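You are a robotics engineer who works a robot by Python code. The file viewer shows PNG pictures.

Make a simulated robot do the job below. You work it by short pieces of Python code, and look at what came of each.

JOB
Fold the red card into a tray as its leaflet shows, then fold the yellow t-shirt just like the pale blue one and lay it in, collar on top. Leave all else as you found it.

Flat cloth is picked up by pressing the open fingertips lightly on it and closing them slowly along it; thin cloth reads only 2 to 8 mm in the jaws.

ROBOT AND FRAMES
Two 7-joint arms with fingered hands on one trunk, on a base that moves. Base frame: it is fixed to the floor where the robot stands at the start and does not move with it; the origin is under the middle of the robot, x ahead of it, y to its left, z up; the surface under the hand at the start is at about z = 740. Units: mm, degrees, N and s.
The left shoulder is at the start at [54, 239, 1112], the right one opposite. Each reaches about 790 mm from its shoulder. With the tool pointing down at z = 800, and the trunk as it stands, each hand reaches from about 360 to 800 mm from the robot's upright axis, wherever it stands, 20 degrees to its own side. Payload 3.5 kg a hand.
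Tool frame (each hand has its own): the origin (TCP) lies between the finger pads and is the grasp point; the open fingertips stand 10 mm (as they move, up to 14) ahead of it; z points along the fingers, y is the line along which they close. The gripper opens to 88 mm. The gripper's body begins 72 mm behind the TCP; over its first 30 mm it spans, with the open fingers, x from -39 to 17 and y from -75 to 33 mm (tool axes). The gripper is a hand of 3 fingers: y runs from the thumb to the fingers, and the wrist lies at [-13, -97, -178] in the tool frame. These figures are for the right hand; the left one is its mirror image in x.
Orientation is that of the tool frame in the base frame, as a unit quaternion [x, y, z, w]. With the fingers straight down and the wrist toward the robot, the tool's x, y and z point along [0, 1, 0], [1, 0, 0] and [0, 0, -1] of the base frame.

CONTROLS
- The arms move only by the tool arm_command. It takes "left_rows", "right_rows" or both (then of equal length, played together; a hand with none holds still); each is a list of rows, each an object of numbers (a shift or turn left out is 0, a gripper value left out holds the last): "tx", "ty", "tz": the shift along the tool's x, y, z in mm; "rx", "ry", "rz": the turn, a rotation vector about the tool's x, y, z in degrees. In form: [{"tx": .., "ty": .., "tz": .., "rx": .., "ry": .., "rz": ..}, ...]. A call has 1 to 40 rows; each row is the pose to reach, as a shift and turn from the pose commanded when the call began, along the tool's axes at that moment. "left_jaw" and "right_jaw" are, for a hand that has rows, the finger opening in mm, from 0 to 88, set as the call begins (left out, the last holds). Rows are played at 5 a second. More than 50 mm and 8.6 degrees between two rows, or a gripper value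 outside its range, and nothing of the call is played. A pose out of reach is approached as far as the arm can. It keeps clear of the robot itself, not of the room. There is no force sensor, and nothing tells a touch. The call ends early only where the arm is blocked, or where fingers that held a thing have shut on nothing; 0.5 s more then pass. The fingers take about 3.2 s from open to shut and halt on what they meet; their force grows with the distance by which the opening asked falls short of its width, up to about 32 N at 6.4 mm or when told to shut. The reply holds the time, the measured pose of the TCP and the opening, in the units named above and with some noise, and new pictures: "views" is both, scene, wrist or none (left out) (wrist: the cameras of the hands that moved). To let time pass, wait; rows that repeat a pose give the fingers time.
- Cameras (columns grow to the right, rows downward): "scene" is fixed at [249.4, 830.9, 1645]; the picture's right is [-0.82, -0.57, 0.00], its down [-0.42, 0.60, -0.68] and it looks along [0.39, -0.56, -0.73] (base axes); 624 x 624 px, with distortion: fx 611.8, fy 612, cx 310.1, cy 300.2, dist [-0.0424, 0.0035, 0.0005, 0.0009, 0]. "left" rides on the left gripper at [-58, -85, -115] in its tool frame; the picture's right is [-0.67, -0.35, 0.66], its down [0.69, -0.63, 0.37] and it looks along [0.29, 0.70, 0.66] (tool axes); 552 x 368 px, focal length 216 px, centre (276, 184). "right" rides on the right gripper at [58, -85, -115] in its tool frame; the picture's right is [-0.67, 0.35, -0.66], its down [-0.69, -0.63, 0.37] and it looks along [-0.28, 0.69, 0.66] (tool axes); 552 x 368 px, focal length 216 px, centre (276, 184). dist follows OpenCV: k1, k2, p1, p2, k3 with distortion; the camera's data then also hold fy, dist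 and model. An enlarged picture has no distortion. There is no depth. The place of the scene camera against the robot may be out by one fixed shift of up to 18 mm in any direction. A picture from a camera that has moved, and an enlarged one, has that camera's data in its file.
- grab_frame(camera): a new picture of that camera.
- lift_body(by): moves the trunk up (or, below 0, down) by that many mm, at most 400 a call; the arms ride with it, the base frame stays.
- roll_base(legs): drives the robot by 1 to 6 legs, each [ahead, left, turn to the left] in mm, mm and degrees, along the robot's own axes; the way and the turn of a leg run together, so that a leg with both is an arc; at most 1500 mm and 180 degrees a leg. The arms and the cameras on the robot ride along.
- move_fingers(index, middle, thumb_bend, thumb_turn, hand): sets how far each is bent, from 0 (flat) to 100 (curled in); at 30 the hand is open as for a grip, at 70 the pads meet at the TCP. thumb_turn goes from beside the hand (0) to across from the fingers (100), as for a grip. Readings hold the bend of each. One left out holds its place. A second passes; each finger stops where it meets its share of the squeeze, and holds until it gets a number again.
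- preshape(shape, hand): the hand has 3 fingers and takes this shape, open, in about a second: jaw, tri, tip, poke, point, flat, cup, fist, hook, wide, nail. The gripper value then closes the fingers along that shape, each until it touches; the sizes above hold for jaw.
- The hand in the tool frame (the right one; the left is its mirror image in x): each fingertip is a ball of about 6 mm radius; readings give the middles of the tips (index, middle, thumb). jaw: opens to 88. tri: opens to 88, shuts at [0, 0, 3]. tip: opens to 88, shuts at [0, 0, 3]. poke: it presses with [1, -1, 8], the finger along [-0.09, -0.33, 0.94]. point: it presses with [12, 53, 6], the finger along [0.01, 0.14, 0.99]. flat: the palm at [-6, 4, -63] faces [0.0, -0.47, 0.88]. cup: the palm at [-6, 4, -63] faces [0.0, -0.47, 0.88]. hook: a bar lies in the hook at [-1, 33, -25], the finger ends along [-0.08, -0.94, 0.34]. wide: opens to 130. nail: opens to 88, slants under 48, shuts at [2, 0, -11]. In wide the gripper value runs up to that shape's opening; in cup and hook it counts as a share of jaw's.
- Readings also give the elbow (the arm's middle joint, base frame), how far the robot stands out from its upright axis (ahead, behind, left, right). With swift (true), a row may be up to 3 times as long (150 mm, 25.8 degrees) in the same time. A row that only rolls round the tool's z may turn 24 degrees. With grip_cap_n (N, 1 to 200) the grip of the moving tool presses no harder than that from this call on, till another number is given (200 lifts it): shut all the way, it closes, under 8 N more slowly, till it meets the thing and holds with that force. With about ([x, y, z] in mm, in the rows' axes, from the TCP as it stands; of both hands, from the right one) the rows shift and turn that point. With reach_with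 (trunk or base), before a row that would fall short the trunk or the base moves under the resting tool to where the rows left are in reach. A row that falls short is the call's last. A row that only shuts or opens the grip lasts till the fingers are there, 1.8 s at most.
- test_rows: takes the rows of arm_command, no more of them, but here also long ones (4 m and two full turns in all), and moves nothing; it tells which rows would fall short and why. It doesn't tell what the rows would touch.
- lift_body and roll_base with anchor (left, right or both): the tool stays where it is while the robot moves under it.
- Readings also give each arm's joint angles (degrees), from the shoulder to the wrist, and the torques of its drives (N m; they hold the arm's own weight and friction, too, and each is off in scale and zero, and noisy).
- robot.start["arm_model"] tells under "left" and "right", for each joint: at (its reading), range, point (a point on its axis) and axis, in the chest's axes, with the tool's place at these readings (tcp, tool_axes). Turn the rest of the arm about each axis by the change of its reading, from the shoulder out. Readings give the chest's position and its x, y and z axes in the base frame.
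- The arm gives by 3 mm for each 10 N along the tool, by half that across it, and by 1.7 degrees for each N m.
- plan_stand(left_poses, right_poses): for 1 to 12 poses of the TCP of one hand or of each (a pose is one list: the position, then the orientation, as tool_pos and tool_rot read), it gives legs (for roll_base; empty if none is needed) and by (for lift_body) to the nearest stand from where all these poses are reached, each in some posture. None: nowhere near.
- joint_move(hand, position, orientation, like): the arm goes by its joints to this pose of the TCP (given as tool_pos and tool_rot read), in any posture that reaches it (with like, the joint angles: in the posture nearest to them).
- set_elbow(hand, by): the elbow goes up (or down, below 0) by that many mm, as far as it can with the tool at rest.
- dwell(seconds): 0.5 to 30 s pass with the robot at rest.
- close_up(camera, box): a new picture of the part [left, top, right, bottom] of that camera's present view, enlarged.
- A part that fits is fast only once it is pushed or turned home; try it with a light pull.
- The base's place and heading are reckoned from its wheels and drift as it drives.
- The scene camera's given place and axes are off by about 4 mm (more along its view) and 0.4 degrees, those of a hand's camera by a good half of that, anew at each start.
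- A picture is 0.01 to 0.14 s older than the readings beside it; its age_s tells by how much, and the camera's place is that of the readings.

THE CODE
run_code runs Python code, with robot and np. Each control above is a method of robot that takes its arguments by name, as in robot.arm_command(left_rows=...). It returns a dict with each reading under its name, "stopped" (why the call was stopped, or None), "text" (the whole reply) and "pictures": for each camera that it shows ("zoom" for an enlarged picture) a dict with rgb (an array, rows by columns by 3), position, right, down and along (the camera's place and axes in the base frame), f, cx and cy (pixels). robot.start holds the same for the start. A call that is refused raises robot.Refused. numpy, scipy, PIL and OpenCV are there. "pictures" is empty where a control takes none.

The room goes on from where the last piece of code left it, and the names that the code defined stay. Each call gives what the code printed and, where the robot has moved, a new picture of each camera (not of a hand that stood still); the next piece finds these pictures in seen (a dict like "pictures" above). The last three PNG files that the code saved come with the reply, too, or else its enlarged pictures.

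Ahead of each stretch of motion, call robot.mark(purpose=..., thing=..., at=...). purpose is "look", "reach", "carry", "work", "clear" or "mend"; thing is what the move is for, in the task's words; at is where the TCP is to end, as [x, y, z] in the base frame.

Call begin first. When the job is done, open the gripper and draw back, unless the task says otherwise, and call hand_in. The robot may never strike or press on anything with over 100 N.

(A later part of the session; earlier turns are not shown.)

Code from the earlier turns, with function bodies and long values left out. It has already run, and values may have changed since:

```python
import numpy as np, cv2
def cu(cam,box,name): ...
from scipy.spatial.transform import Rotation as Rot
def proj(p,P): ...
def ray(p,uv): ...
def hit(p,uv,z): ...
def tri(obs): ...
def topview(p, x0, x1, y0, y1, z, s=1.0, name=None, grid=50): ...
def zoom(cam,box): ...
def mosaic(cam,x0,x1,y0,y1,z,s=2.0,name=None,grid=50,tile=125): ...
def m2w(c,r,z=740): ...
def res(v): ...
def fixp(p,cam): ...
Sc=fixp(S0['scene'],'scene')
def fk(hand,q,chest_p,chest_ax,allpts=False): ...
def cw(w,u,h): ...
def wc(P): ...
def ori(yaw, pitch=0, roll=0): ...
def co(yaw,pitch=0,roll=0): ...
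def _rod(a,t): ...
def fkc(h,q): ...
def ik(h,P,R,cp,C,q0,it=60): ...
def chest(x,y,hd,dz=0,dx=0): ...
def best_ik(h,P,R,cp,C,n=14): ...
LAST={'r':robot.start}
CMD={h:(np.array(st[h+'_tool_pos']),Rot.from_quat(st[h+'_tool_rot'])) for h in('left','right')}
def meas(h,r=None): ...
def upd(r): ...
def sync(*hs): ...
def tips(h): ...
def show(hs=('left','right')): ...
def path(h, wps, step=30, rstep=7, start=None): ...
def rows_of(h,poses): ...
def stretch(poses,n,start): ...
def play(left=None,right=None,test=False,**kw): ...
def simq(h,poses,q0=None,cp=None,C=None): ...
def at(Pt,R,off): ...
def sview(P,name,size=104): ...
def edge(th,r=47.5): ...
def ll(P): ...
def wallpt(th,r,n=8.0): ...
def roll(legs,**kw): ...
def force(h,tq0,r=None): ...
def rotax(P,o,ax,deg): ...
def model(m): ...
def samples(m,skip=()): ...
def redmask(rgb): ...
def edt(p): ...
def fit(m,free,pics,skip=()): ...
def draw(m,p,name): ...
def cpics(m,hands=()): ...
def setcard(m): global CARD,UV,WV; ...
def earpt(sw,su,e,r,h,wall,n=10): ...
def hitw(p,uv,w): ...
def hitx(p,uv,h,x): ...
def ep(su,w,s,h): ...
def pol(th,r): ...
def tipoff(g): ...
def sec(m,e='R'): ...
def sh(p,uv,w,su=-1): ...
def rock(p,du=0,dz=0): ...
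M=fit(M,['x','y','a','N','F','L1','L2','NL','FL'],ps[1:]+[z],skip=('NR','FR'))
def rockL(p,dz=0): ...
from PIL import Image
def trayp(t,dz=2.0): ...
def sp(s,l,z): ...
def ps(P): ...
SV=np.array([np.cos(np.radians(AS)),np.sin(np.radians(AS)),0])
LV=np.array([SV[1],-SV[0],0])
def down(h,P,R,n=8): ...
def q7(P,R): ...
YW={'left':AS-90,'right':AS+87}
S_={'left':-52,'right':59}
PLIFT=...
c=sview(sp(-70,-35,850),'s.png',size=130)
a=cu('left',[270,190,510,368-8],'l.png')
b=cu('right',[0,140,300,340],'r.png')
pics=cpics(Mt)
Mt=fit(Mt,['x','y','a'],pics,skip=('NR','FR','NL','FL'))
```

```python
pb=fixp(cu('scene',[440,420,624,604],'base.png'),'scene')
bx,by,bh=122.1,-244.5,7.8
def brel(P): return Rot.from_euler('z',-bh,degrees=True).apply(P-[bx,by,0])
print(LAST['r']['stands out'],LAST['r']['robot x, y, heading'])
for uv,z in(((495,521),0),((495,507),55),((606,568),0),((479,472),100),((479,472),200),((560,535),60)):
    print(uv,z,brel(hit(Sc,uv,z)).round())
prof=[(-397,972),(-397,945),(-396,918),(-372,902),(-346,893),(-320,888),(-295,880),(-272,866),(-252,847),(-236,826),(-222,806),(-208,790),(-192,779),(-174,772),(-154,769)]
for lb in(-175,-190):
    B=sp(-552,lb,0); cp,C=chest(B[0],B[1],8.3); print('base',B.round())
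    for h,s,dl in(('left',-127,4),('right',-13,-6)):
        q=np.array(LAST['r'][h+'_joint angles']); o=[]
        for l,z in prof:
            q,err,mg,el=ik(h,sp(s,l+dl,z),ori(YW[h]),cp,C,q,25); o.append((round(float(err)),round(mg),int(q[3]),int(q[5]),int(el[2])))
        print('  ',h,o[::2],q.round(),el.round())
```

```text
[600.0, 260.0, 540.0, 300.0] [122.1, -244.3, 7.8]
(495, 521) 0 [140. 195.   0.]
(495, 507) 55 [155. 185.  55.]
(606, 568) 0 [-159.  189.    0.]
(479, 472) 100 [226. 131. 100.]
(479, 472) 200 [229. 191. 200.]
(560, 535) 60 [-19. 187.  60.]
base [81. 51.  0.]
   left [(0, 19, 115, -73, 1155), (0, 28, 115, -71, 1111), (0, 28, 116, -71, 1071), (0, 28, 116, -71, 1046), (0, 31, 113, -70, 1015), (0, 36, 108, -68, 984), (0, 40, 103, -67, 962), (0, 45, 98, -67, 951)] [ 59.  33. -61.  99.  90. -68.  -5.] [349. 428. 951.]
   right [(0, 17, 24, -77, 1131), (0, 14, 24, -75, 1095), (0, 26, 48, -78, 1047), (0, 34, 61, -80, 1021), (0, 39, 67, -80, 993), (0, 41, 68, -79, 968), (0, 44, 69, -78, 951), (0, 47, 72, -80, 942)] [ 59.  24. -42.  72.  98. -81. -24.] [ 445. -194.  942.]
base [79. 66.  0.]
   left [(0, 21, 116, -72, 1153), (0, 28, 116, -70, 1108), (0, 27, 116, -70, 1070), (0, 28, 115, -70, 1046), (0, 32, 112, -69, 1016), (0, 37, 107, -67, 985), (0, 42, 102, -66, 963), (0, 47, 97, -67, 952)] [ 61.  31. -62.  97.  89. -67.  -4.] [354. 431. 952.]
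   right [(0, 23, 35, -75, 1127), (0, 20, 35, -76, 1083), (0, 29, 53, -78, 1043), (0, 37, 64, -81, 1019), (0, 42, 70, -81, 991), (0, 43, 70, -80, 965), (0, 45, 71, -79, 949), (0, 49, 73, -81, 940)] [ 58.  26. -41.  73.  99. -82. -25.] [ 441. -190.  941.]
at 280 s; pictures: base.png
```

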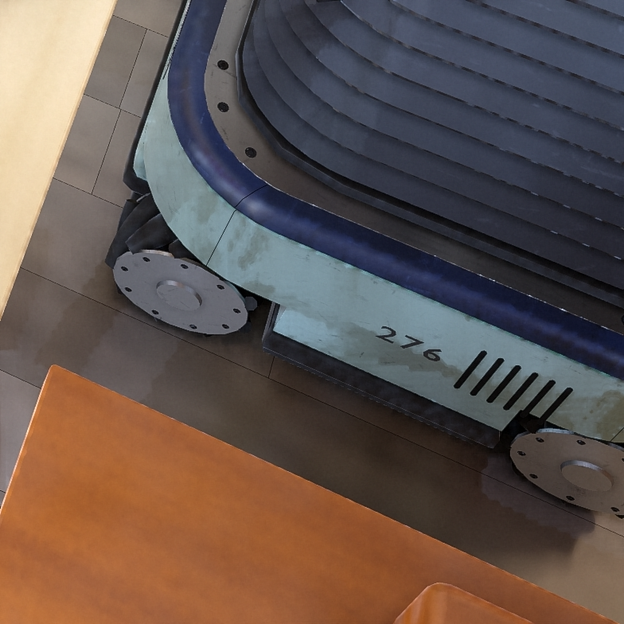

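```python
robot.mark(purpose='carry',thing='yellow t-shirt to the tray',at=[float(v) for v in sp(-127,-350,972)])
roll([[0,329,0]]); show()
print([ps(tips(h).mean(0)).round() for h in S_])
c=sview(sp(-70,-300,830),'s.png',size=260)
A=mosaic('left',400,720,10,330,789,s=2,tile=160)
B=mosaic('right',400,720,10,330,789,s=2,tile=160)
Image.fromarray(np.concatenate([A,B],1)).save('m.png')
```

```text
base [77.1, 82.1, 7.7] None
t 283.3 stopped None
left pos [480.  279.7 972.3] card [ 18.7  36.5 233.3] dev [-1.   0.8 -0.1] [-0.2  0.2 -0. ] w 0.0 bend [70.0, 70.0, 66.0, 100.0] elb [282.0, 589.0, 1163.0]
    q [ 86.  78. -68. 120. 135. -65. -17.] tq [9.57, 3.35, 5.24, -0.47, 0.28, 0.31, 0.1] tips [[-6.4, 0.8, 2.8], [8.8, 1.5, 4.7], [0.3, -12.1, 3.5]]
right pos [592.5 304.  971.8] card [124.5  81.9 232.8] dev [-0.3  0.5  0.1] [ 0.1  0.1 -0.3] w 0.0 bend [71.0, 71.0, 65.0, 100.0] elb [486.0, -53.0, 1165.0]
    q [108.  20. -82.  61. 136. -63. -14.] tq [14.91, 5.17, 4.98, -1.01, 0.16, 0.44, 0.02] tips [[4.5, -0.4, 2.3], [-8.6, 1.1, 2.6], [-0.1, -13.9, 3.1]]
[array([-123., -346.,  969.]), array([  -8., -347.,  969.])]
at 284 s; pictures: scene, right, left, s.png, m.png
```

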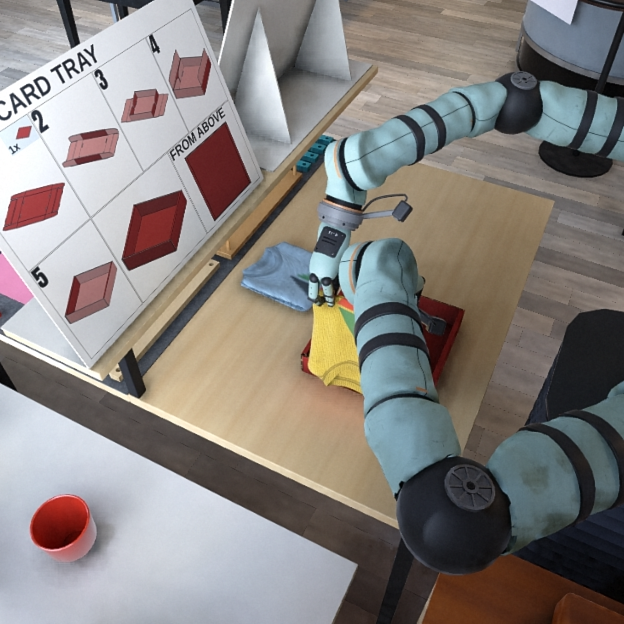

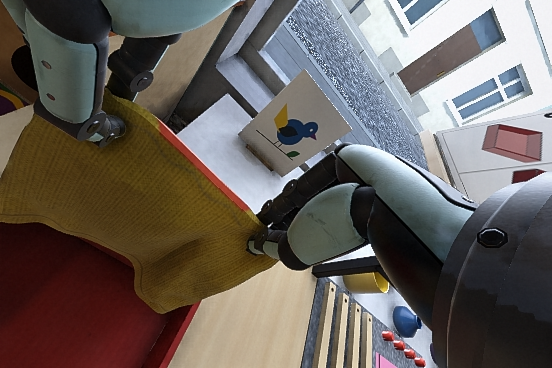

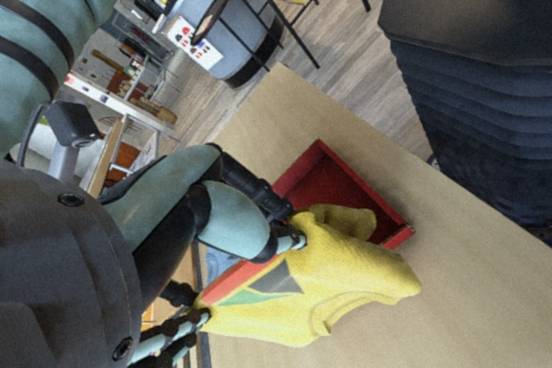

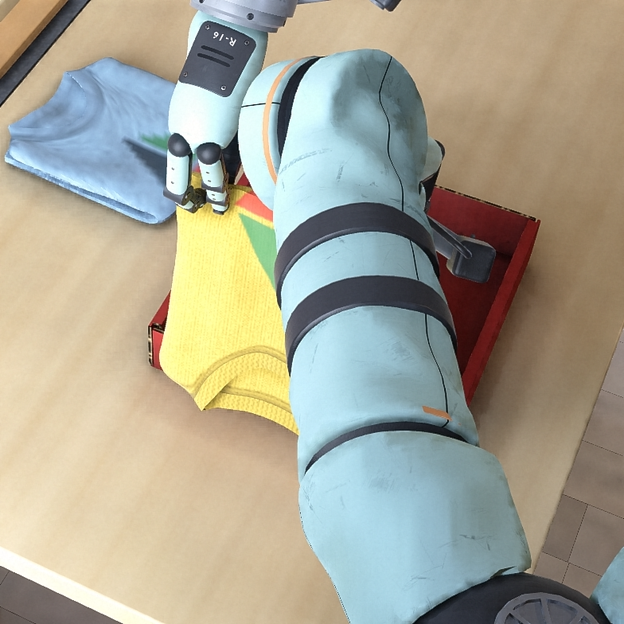

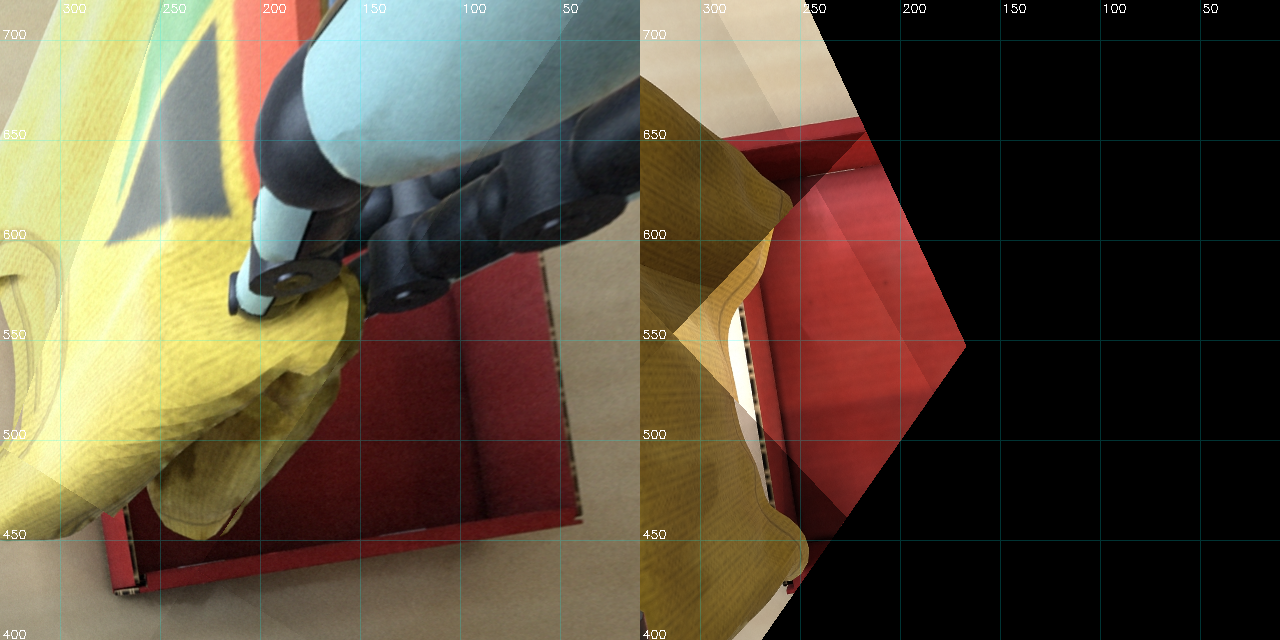

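```python
B0={h:CMD[h] for h in S_}; lp0=-346.5; z0=972.0
def lay(h,l,z,p=0,ds=0):
    P,R=B0[h]; sg=1 if h=='right' else -1
    return (P+LV*(l-lp0)+SV*ds+[0,0,z-z0],ori(YW[h],sg*p))
prof=[(-366,971),(-386,965),(-397,950),(-398,930),(-392,915),(-373,903),(-348,893),(-321,888),(-296,880),(-273,866),(-253,847),(-237,826),(-223,806),(-209,791),(-193,780),(-176,774),(-158,771)]
PLAY={h:[lay(h,l,z) for l,z in prof] for h in S_}
r=play(**PLAY,test=True)
if 'every row is in reach' in r['text']:
    robot.mark(purpose='carry',thing='yellow t-shirt into the tray',at=[float(v) for v in PLAY['left'][-1][0]])
    play(**{h:PLAY[h][:10] for h in S_}); show()
    c=sview(sp(-70,-300,800),'s.png',size=230)
```

```text
every row is in reach
left fingertips at the last pose, as now bent (base frame): [[501.0, 91.0, 769.0], [516.0, 92.0, 767.0], [505.0, 104.0, 769.0]]
right fingertips at the last pose, as now bent (base frame): [[613.0, 118.0, 767.0], [627.0, 120.0, 767.0], [619.0, 104.0, 767.0]]
t 288.3 stopped None
left pos [490.3 206.4 866.7] card [ 42.8 -33.5 127.7] dev [-1.3  0.2  0.3] [-0.2  0.2 -0.2] w 0.0 bend [70.0, 70.0, 66.0, 100.0] elb [342.0, 547.0, 1098.0]
    q [ 80.  60. -75. 116. 110. -53.  -9.] tq [10.86, 4.41, 5.03, 1.23, 0.25, 0.39, 0.08] tips [[-6.4, 0.8, 2.8], [8.8, 1.5, 4.7], [0.3, -12.1, 3.5]]
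right pos [602.7 231.4 865.7] card [148.3  12.5 126.7] dev [-0.7  0.6 -0. ] [ 0.2  0.5 -0.3] w 0.0 bend [71.0, 71.0, 65.0, 100.0] elb [499.0, -119.0, 1106.0]
    q [ 95.  29. -84.  72. 126. -53. -22.] tq [15.46, 3.46, 5.42, -0.52, 0.15, 0.32, 0.02] tips [[4.5, -0.4, 2.3], [-8.6, 1.1, 2.6], [-0.1, -13.9, 3.1]]
at 288 s; pictures: scene, right, left, s.png
```

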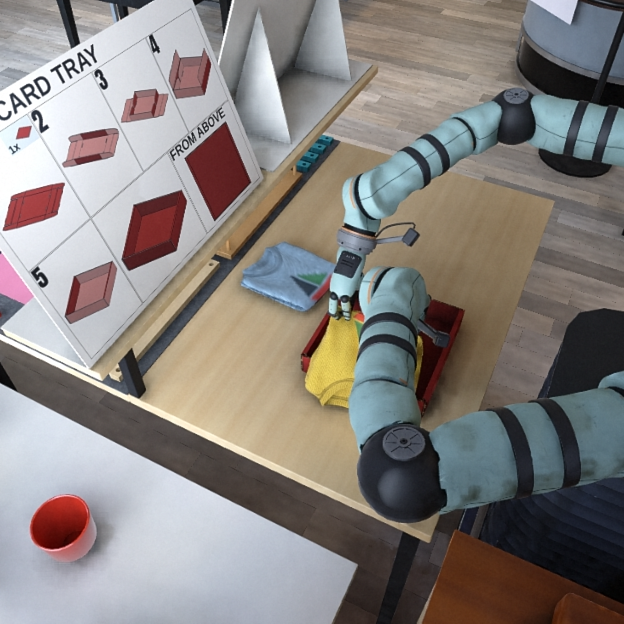

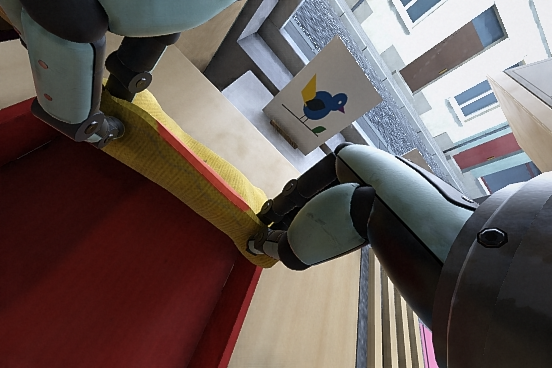

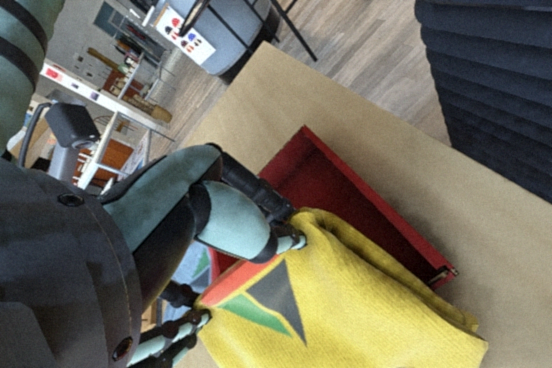

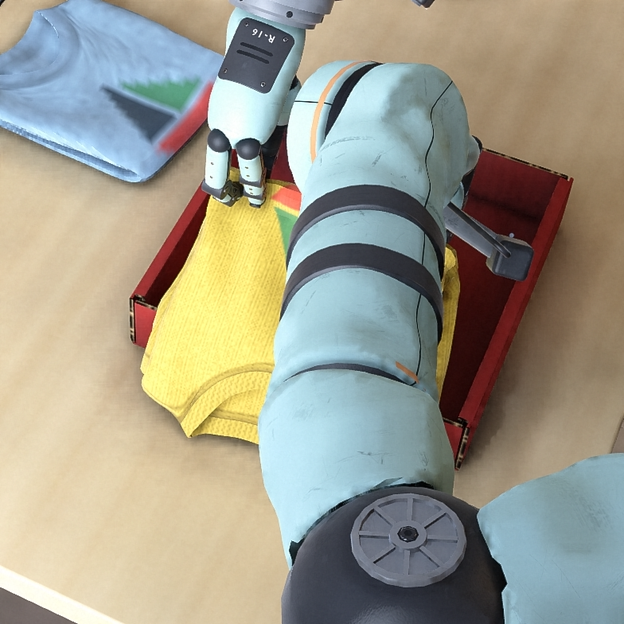

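```python
prof2=[(-253,847),(-237,826),(-223,806),(-209,791),(-195,780),(-181,774),(-168,771),(-156,769)]
pl={h:[lay(h,l,z) for l,z in prof2] for h in S_}
robot.mark(purpose='carry',thing='yellow t-shirt into the tray',at=[float(v) for v in pl['left'][-1][0]])
play(**pl); show()
for h in S_: print(h,[ps(t).round() for t in tips(h)])
c=sview(sp(-70,-230,770),'s.png',size=200)
a=robot.grab_frame(camera='left')['pictures']['left']; b=robot.grab_frame(camera='right')['pictures']['right']
Image.fromarray(np.concatenate([cv2.resize(a['rgb'],None,fx=1.6,fy=1.6),cv2.resize(b['rgb'],None,fx=1.6,fy=1.6)],1)).save('lr.png')
```

```text
t 290.9 stopped None
left pos [506.9  90.5 769.6] card [  81.2 -144.1   30.6] dev [-1.6  0.1  0.2] [-0.2  0.2 -0.2] w 0.0 bend [70.0, 70.0, 66.0, 100.0] elb [395.0, 445.0, 1021.0]
    q [ 76.  35. -81.  98.  91. -48.  -1.] tq [11.61, 2.79, 5.28, 1.91, 0.16, 0.32, 0.08] tips [[-6.4, 0.8, 2.8], [8.8, 1.5, 4.7], [0.3, -12.1, 3.5]]
right pos [618.9 116.1 767.9] card [186.2 -97.6  28.9] dev [-1.4  1.1 -0.8] [ 0.2  0.5 -0.1] w 0.0 bend [71.0, 71.0, 65.0, 100.0] elb [484.0, -201.0, 1051.0]
    q [ 80.  40. -84.  76. 126. -49. -39.] tq [14.75, 3.69, 5.07, 0.08, 0.14, 0.29, 0.06] tips [[4.5, -0.4, 2.3], [-8.6, 1.1, 2.6], [-0.1, -13.9, 3.1]]
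left [array([-131., -151.,  767.]), array([-116., -151.,  765.]), array([-125., -164.,  766.])]
right [array([ -15., -161.,  766.]), array([  -2., -162.,  765.]), array([ -11., -147.,  765.])]
at 291 s; pictures: scene, right, left, s.png, lr.png
```

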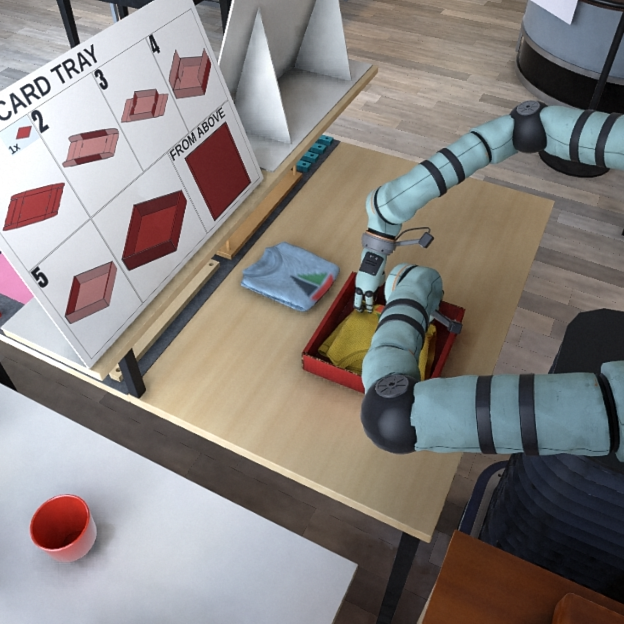

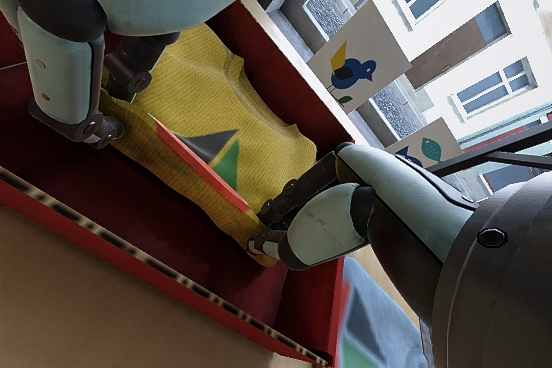

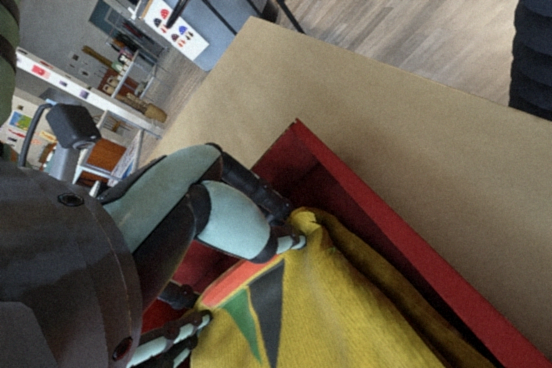

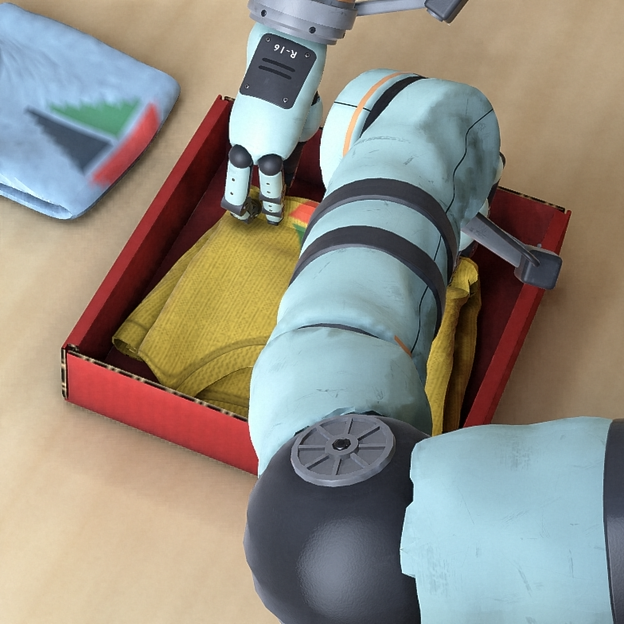

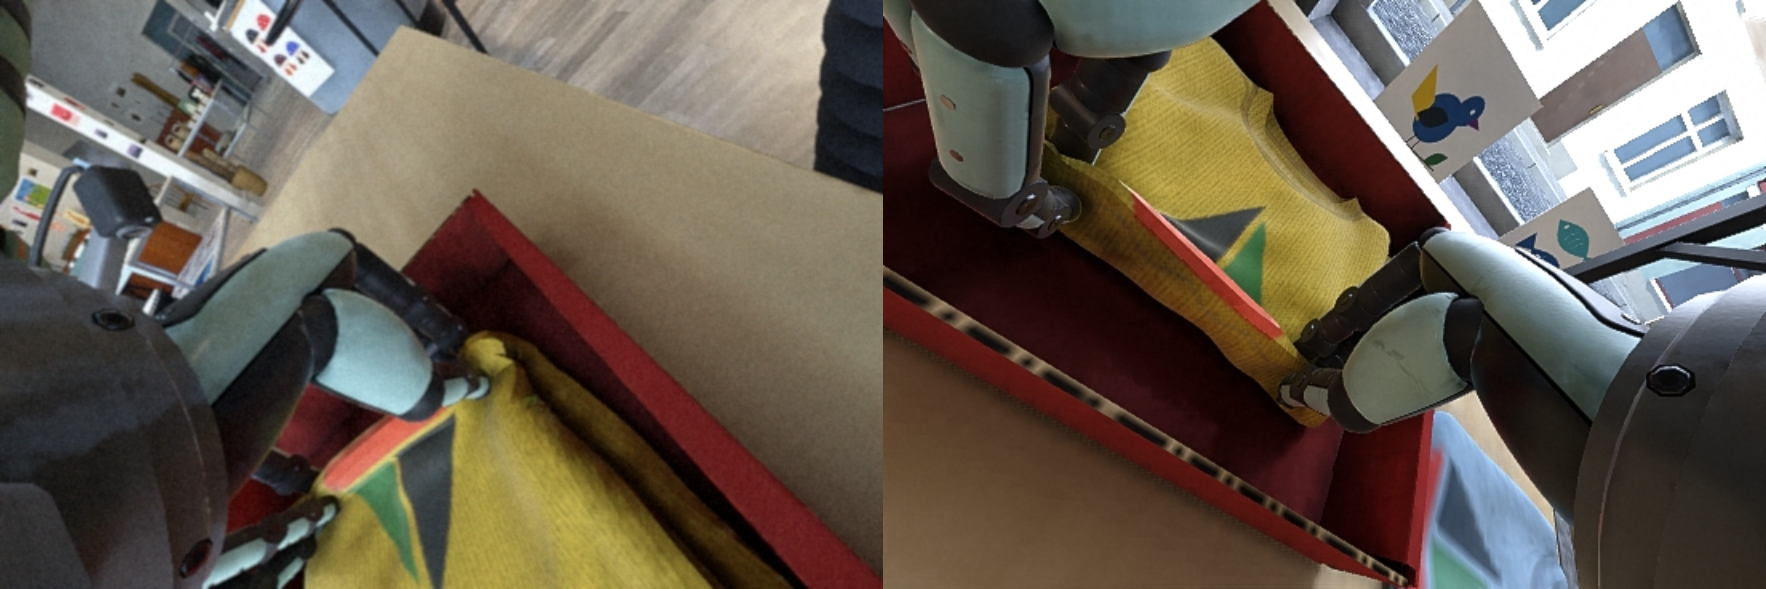

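```python
print('rim',[ps(hit(b,uv,789)).round() for uv in((10,173),(150,255),(300,343))])
pl={}
for h,dl in(('left',-3),('right',0)):
    P,R=CMD[h]
    pl[h]=[(P+LV*dl*k+[0,0,dz],R) for k,dz in((0.3,-1),(0.7,-1),(1,0),(1,3),(1,10),(1,24),(1,45),(1,70),(1,92),(1,104))]
robot.mark(purpose='clear',thing='yellow t-shirt',at=[float(v) for v in pl['left'][-1][0]])
play(**pl,left_jaw=26,right_jaw=26); show()
c=sview(sp(-70,-230,770),'s.png',size=200)
A=mosaic('left',400,720,10,330,752,s=2.4,tile=160)
B=mosaic('right',400,720,10,330,752,s=2.4,tile=160)
Image.fromarray(np.concatenate([A,B],1)).save('m.png')
```

```text
rim [array([-110., -101.,  789.]), array([ -63., -102.,  789.]), array([  21., -103.,  789.])]
t 293.6 stopped None
left pos [506.7  93.7 873.8] card [  80.4 -141.   134.8] dev [-1.4  0.3  0.4] [-0.2  0.2 -0. ] w 26.8 bend [58.0, 58.0, 57.0, 100.0] elb [406.0, 460.0, 1091.9]
    q [ 88.  41. -78. 107. 102. -54.   6.] tq [11.79, 2.55, 5.7, 0.69, 0.17, 0.41, 0.04] tips [[-4.9, 19.3, 3.1], [9.2, 18.9, 4.0], [-0.9, -20.3, 1.6]]
right pos [618.5 115.9 872.7] card [185.9 -97.8 133.7] dev [-1.8  0.9 -0. ] [ 0.2  0.5 -0.3] w 27.0 bend [58.0, 58.0, 58.0, 100.0] elb [489.0, -219.0, 1115.0]
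    q [ 90.  48. -83.  85. 131. -55. -29.] tq [13.84, 3.69, 5.96, -0.44, 0.27, 0.3, -0.04] tips [[5.0, 19.3, 2.5], [-8.6, 18.7, 2.6], [-0.1, -20.0, 2.7]]
at 294 s; pictures: scene, right, left, s.png, m.png
```

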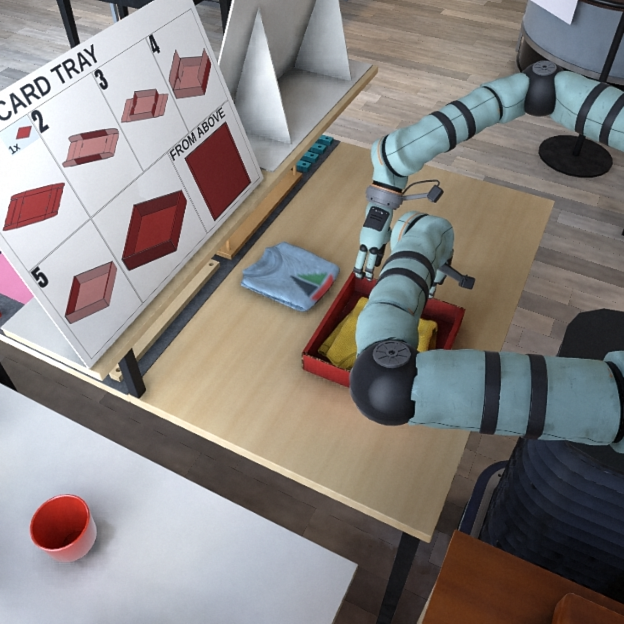

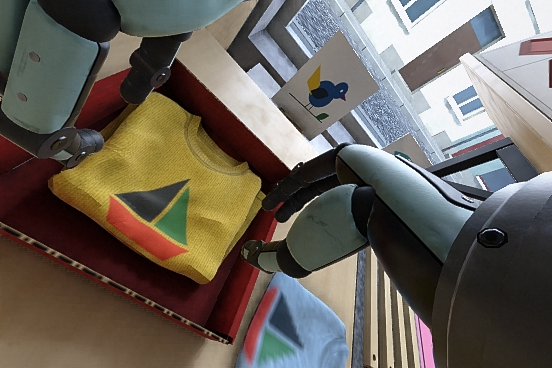

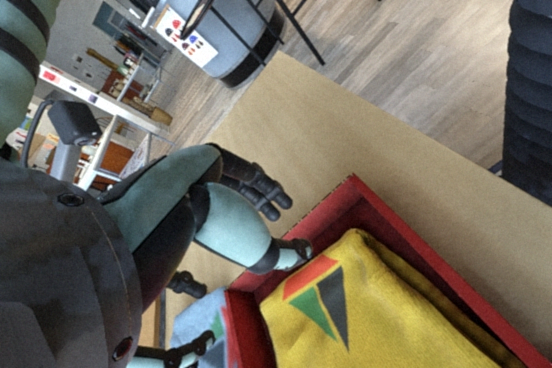

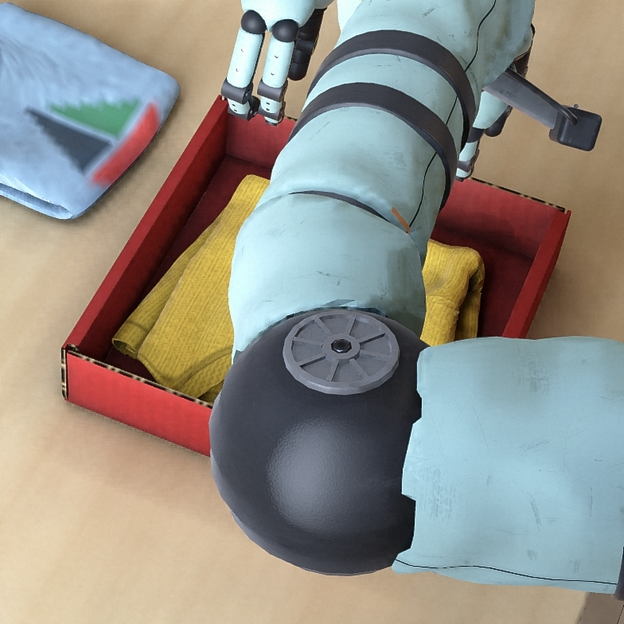

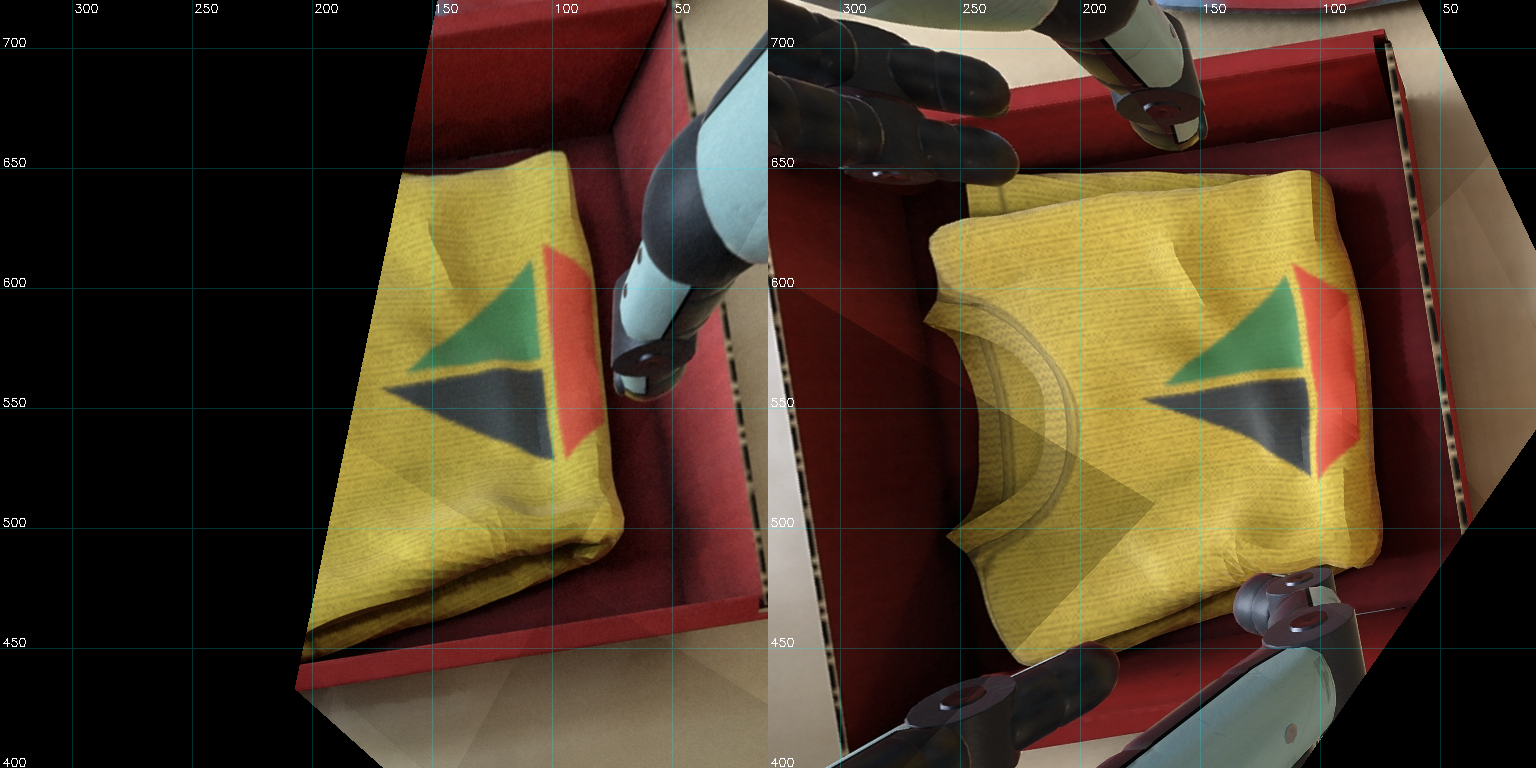

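```python
b=cu('right',[30,60,300,300],'r.png'); a=cu('left',[250,200,552,368],'l.png'); c=sview(sp(0,-270,760),'s.png',size=104)
```

```text
at 294 s; pictures: r.png, l.png, s.png
```

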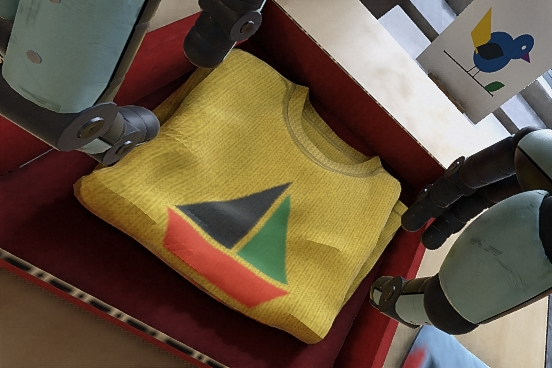

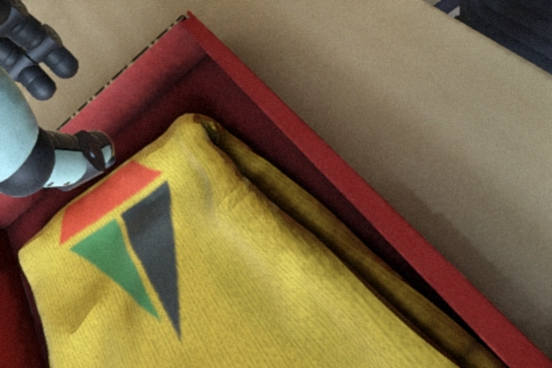

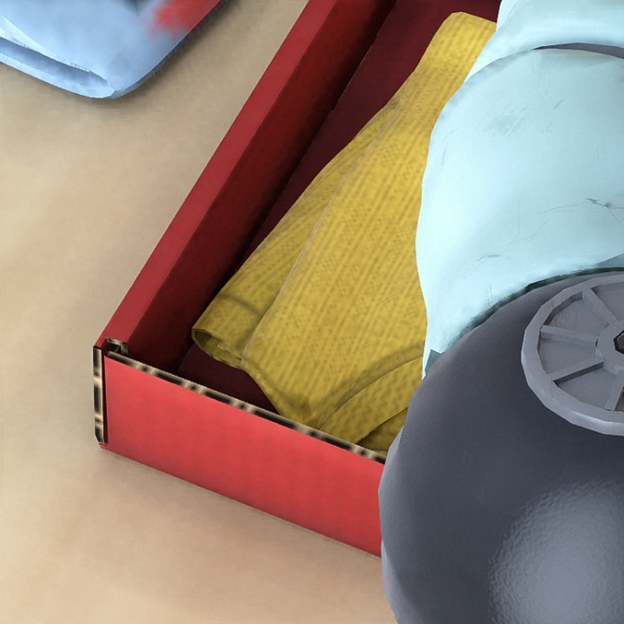

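```python
for nm,o in dict(farhem=[(c,(192,332)),(b,(405,205))],farsh=[(c,(242,368)),(b,(401,184))],sail=[(b,(291,183)),(a,(180,341))],hullL=[(b,(170,208)),(a,(161,171))],hullR=[(b,(289,293)),(a,(60,245))],nearfold=[(b,(76,186)),(a,(203,116))],farfold=[(b,(318,342)),(c,(457,14))]).items():
    X,e=tri(o); print(nm,ps(X).round(),np.round(e,1))
for nm,p,uv in(('near shoulder',b,(238,48)),('near collar tip',b,(307,87)),('far collar tip',b,(379,156)),('near lower edge',a,(490,352)),('near lower edge',a,(400,270)),('near lower edge',a,(300,186)),('near top edge',a,(450,358)),('near lower',b,(160,105)),('near lower',b,(195,72))):
    print(nm,[ps(hit(p,uv,z)).round()[:2] for z in(745,755,765)])
```

```text
farhem [  30. -288.  752.] [1.8 1.8]
farsh [  11. -298.  760.] [0.6 0.6]
sail [ -66. -224.  757.] [1. 1.]
hullL [-107. -156.  765.] [0.3 0.3]
hullR [ -22. -154.  764.] [0.4 0.4]
nearfold [-145. -143.  756.] [1. 1.]
farfold [  10. -138.  764.] [1.1 1.1]
near shoulder [array([-171., -302.]), array([-167., -292.]), array([-163., -283.])]
near collar tip [array([-113., -324.]), array([-112., -313.]), array([-110., -303.])]
far collar tip [array([ -19., -321.]), array([ -21., -311.]), array([ -24., -301.])]
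near lower edge [array([-170., -271.]), array([-170., -270.]), array([-171., -269.])]
near lower edge [array([-166., -241.]), array([-167., -241.]), array([-167., -241.])]
near lower edge [array([-158., -197.]), array([-159., -198.]), array([-160., -200.])]
near top edge [array([-158., -268.]), array([-159., -267.]), array([-160., -266.])]
near lower [array([-163., -215.]), array([-159., -209.]), array([-156., -204.])]
near lower [array([-170., -254.]), array([-166., -247.]), array([-162., -240.])]
at 294 s; pictures: none, as the robot has not moved
```

```python
P,R=CMD['left']
best=None
for tgt,yw in(((430,520,900),0),((440,580,890),10),((400,560,900),0)):
    Lp=path('left',[(P+[-6,25,22],ori(YW['left']+7),34),(np.array(tgt,float),ori(yw),40)],rstep=8)
    o=simq('left',Lp); q,err,mg,el=o[-1]; W=Lp[-1][0]+Lp[-1][1].apply([13,-97,-178])
    print(tgt,len(Lp),'min margin',round(min(x[2] for x in o)),q.round(),'elbow',el.round(),proj(Sc,el).round(),'wrist',proj(Sc,W).round(),'tcp',proj(Sc,Lp[-1][0]).round(),'min elbow z',round(min(x[3][2] for x in o)))
```

```text
(430, 520, 900) 12 min margin 6 [ 68. 117. -81. 133.  71. -34.  56.] elbow [  95.  609. 1220.] [724. 655.] wrist [416. 472.] tcp [336. 491.] min elbow z 1112
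(440, 580, 890) 13 min margin 9 [ 66. 116. -82. 124.  71. -32.  59.] elbow [  99.  611. 1217.] [715. 655.] wrist [385. 506.] tcp [303. 527.] min elbow z 1112
(400, 560, 900) 13 min margin 5 [ 65. 124. -85. 130.  81. -24.  37.] elbow [  65.  596. 1238.] [795. 657.] wrist [424. 521.] tcp [339. 529.] min elbow z 1112
at 294 s; pictures: none, as the robot has not moved
```

```python
P,R=CMD['left']
Lp=path('left',[(P+[-2,28,16],ori(YW['left']+7),36),(np.array([520,550,880.]),ori(5),42)],rstep=8)
o=simq('left',Lp); print([round(x[2]) for x in o],o[-1][0].round(),o[-1][3].round())
r=play(left=Lp,test=True)
if 'every row is in reach' in r['text']:
    robot.mark(purpose='clear',thing='yellow t-shirt and tray',at=[520,550,880])
    play(left=Lp,left_jaw=80); show()
    im=mosaic('scene',400,920,0,330,756,s=2.2,name='t.png')
    c=sview(sp(-70,-230,760),'s.png',size=170)
```

```text
[32, 27, 23, 21, 19, 18, 18, 19, 21, 24, 27, 31] [ 69. 100. -78. 113.  77. -40.  56.] [ 169.  622. 1176.]
every row is in reach
left fingertips at the last pose, as now bent (base frame): [[538.0, 547.0, 876.0], [537.0, 561.0, 875.0], [499.0, 549.0, 877.0]]
t 297.1 stopped None
left pos [518.9 550.7 878.2] card [  5.1 310.  139.2] dev [-1.1  0.7 -1.8] [-0.4  0.2  0.2] w 81.2 bend [33.0, 34.0, 33.0, 98.0] elb [164.0, 625.0, 1173.0]
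    q [ 66. 101. -74. 114.  77. -41.  56.] tq [6.52, 6.61, 5.02, -0.12, -0.03, 0.22, 0.1] tips [[-4.7, 45.2, 4.0], [8.7, 45.7, 3.8], [0.5, -47.3, 2.0]]
right pos [618.4 116.9 872.5] card [185.6 -96.9 133.5] dev [-1.9  1.9 -0.2] [ 0.2  0.5 -0.1] w 27.0 bend [58.0, 58.0, 58.0, 100.0] elb [489.0, -219.0, 1115.0]
    q [ 90.  48. -83.  85. 131. -55. -29.] tq [14.31, 4.03, 6.08, -0.36, 0.26, 0.36, 0.01] tips [[5.0, 19.3, 2.5], [-8.6, 18.7, 2.6], [-0.1, -20.0, 2.7]]
at 297 s; pictures: scene, left, t.png, s.png
```

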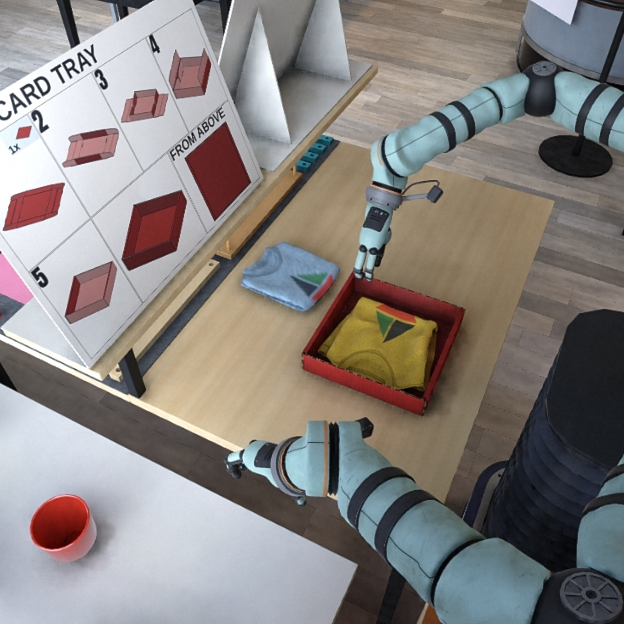

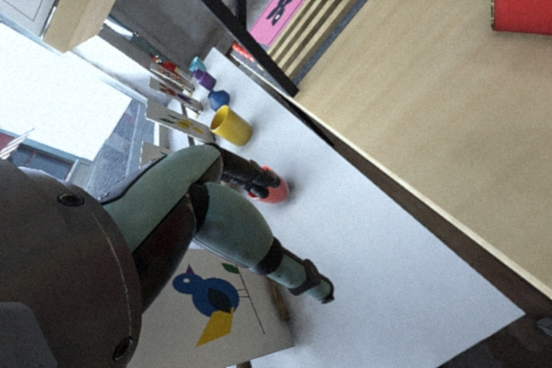

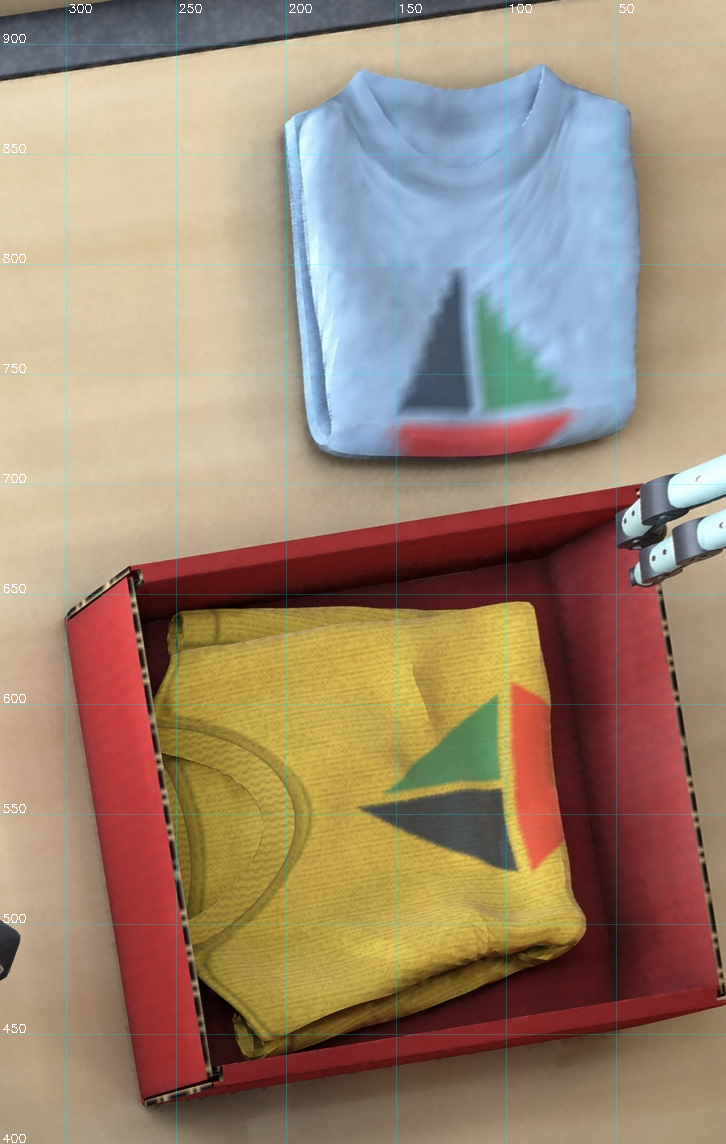

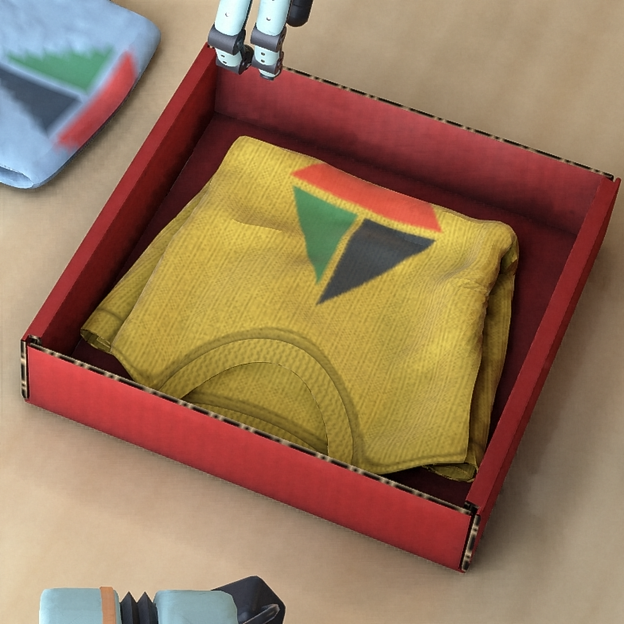

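```python
P,R=CMD['right']; AT=9.0
R1=ori(AT,5); off=np.array([-2,49.5,2.8])
hov=at(sp(24,-270,812),R1,off)
Rp=path('right',[hov],step=14,rstep=8)
full=Rp+path('right',[at(sp(24,-270,753),R1,off)],step=20,start=Rp[-1])
o=simq('right',full); print(len(Rp),[round(x[2]) for x in o],o[-1][0].round(),o[-1][3].round())
r=play(right=full,test=True)
b=cu('right',[200,150,300,260],'r.png')
```

```text
11 [41, 52, 47, 41, 43, 45, 45, 46, 47, 47, 40, 40, 39, 38] [  92.   15. -101.   83.   60.  -81.  132.] [ 484.  -59. 1059.]
every row is in reach
right fingertips at the last pose, as now bent (base frame): [[605.0, 232.0, 750.0], [607.0, 218.0, 750.0], [567.0, 221.0, 747.0]]
at 297 s; pictures: scene, r.png
```

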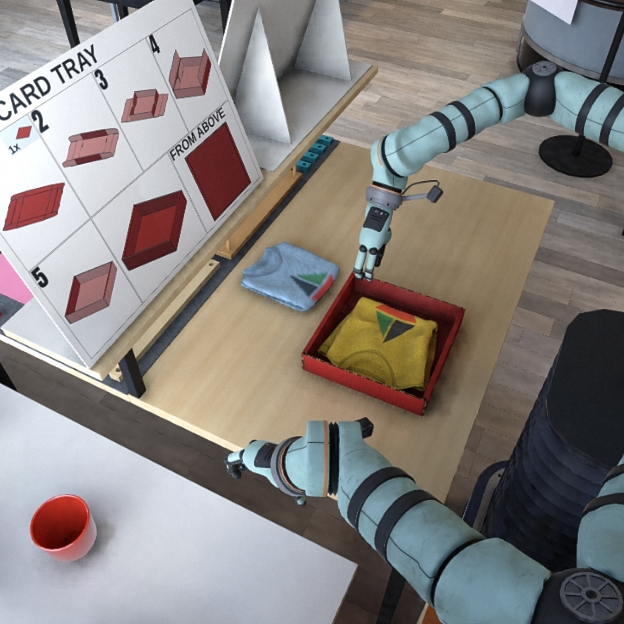

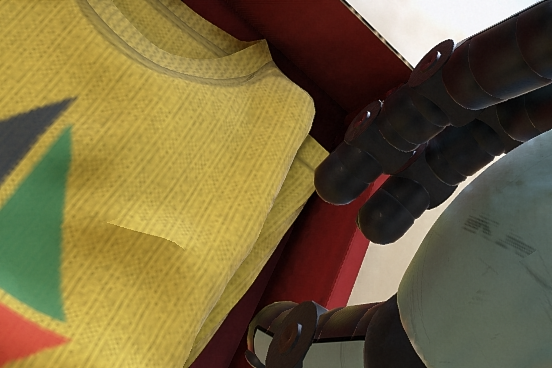

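```python
robot.mark(purpose='mend',thing='yellow t-shirt, spread hem corner',at=[float(v) for v in hov[0]])
r=upd(robot.move_fingers(index=30,middle=30,thumb_bend=10,thumb_turn=0,hand='right')); print(r['right_fingertips'],r['right_bend'])
play(right=Rp); show(['right'])
print([ps(t).round(1) for t in tips('right')])
b=cu('right',[120,110,380,330],'r.png'); c=sview(sp(10,-270,785),'s.png',size=104)
B=mosaic('right',420,700,120,320,789,s=3,tile=140,name='m.png')
```

```text
[[5.2, 46.8, 3.3], [-10.1, 50.0, 3.2], [74.9, -51.9, -40.7]] [31.0, 30.0, 1.0, 33.0]
t 301.8 stopped None
right pos [586.7 224.6 810.3] card [133.9   2.8  71.3] dev [-1.3  1.7 -0.2] [-0.1  0.2 -0.5] w 127.0 bend [31.0, 30.0, 13.0, 0.0] elb [491.0, -71.0, 1096.0]
    q [ 97.  19. -96.  91.  68. -88. 132.] tq [13.5, 3.29, 4.86, -0.07, -0.42, -0.1, 0.06] tips [[5.2, 46.8, 3.3], [-8.9, 50.3, 3.0], [90.6, -34.8, -74.4]]
[array([  20.3, -278.7,  810.9]), array([  23.8, -264.6,  811.5]), array([ -67.9, -363.9,  881.4])]
at 302 s; pictures: scene, right, r.png, s.png, m.png
```

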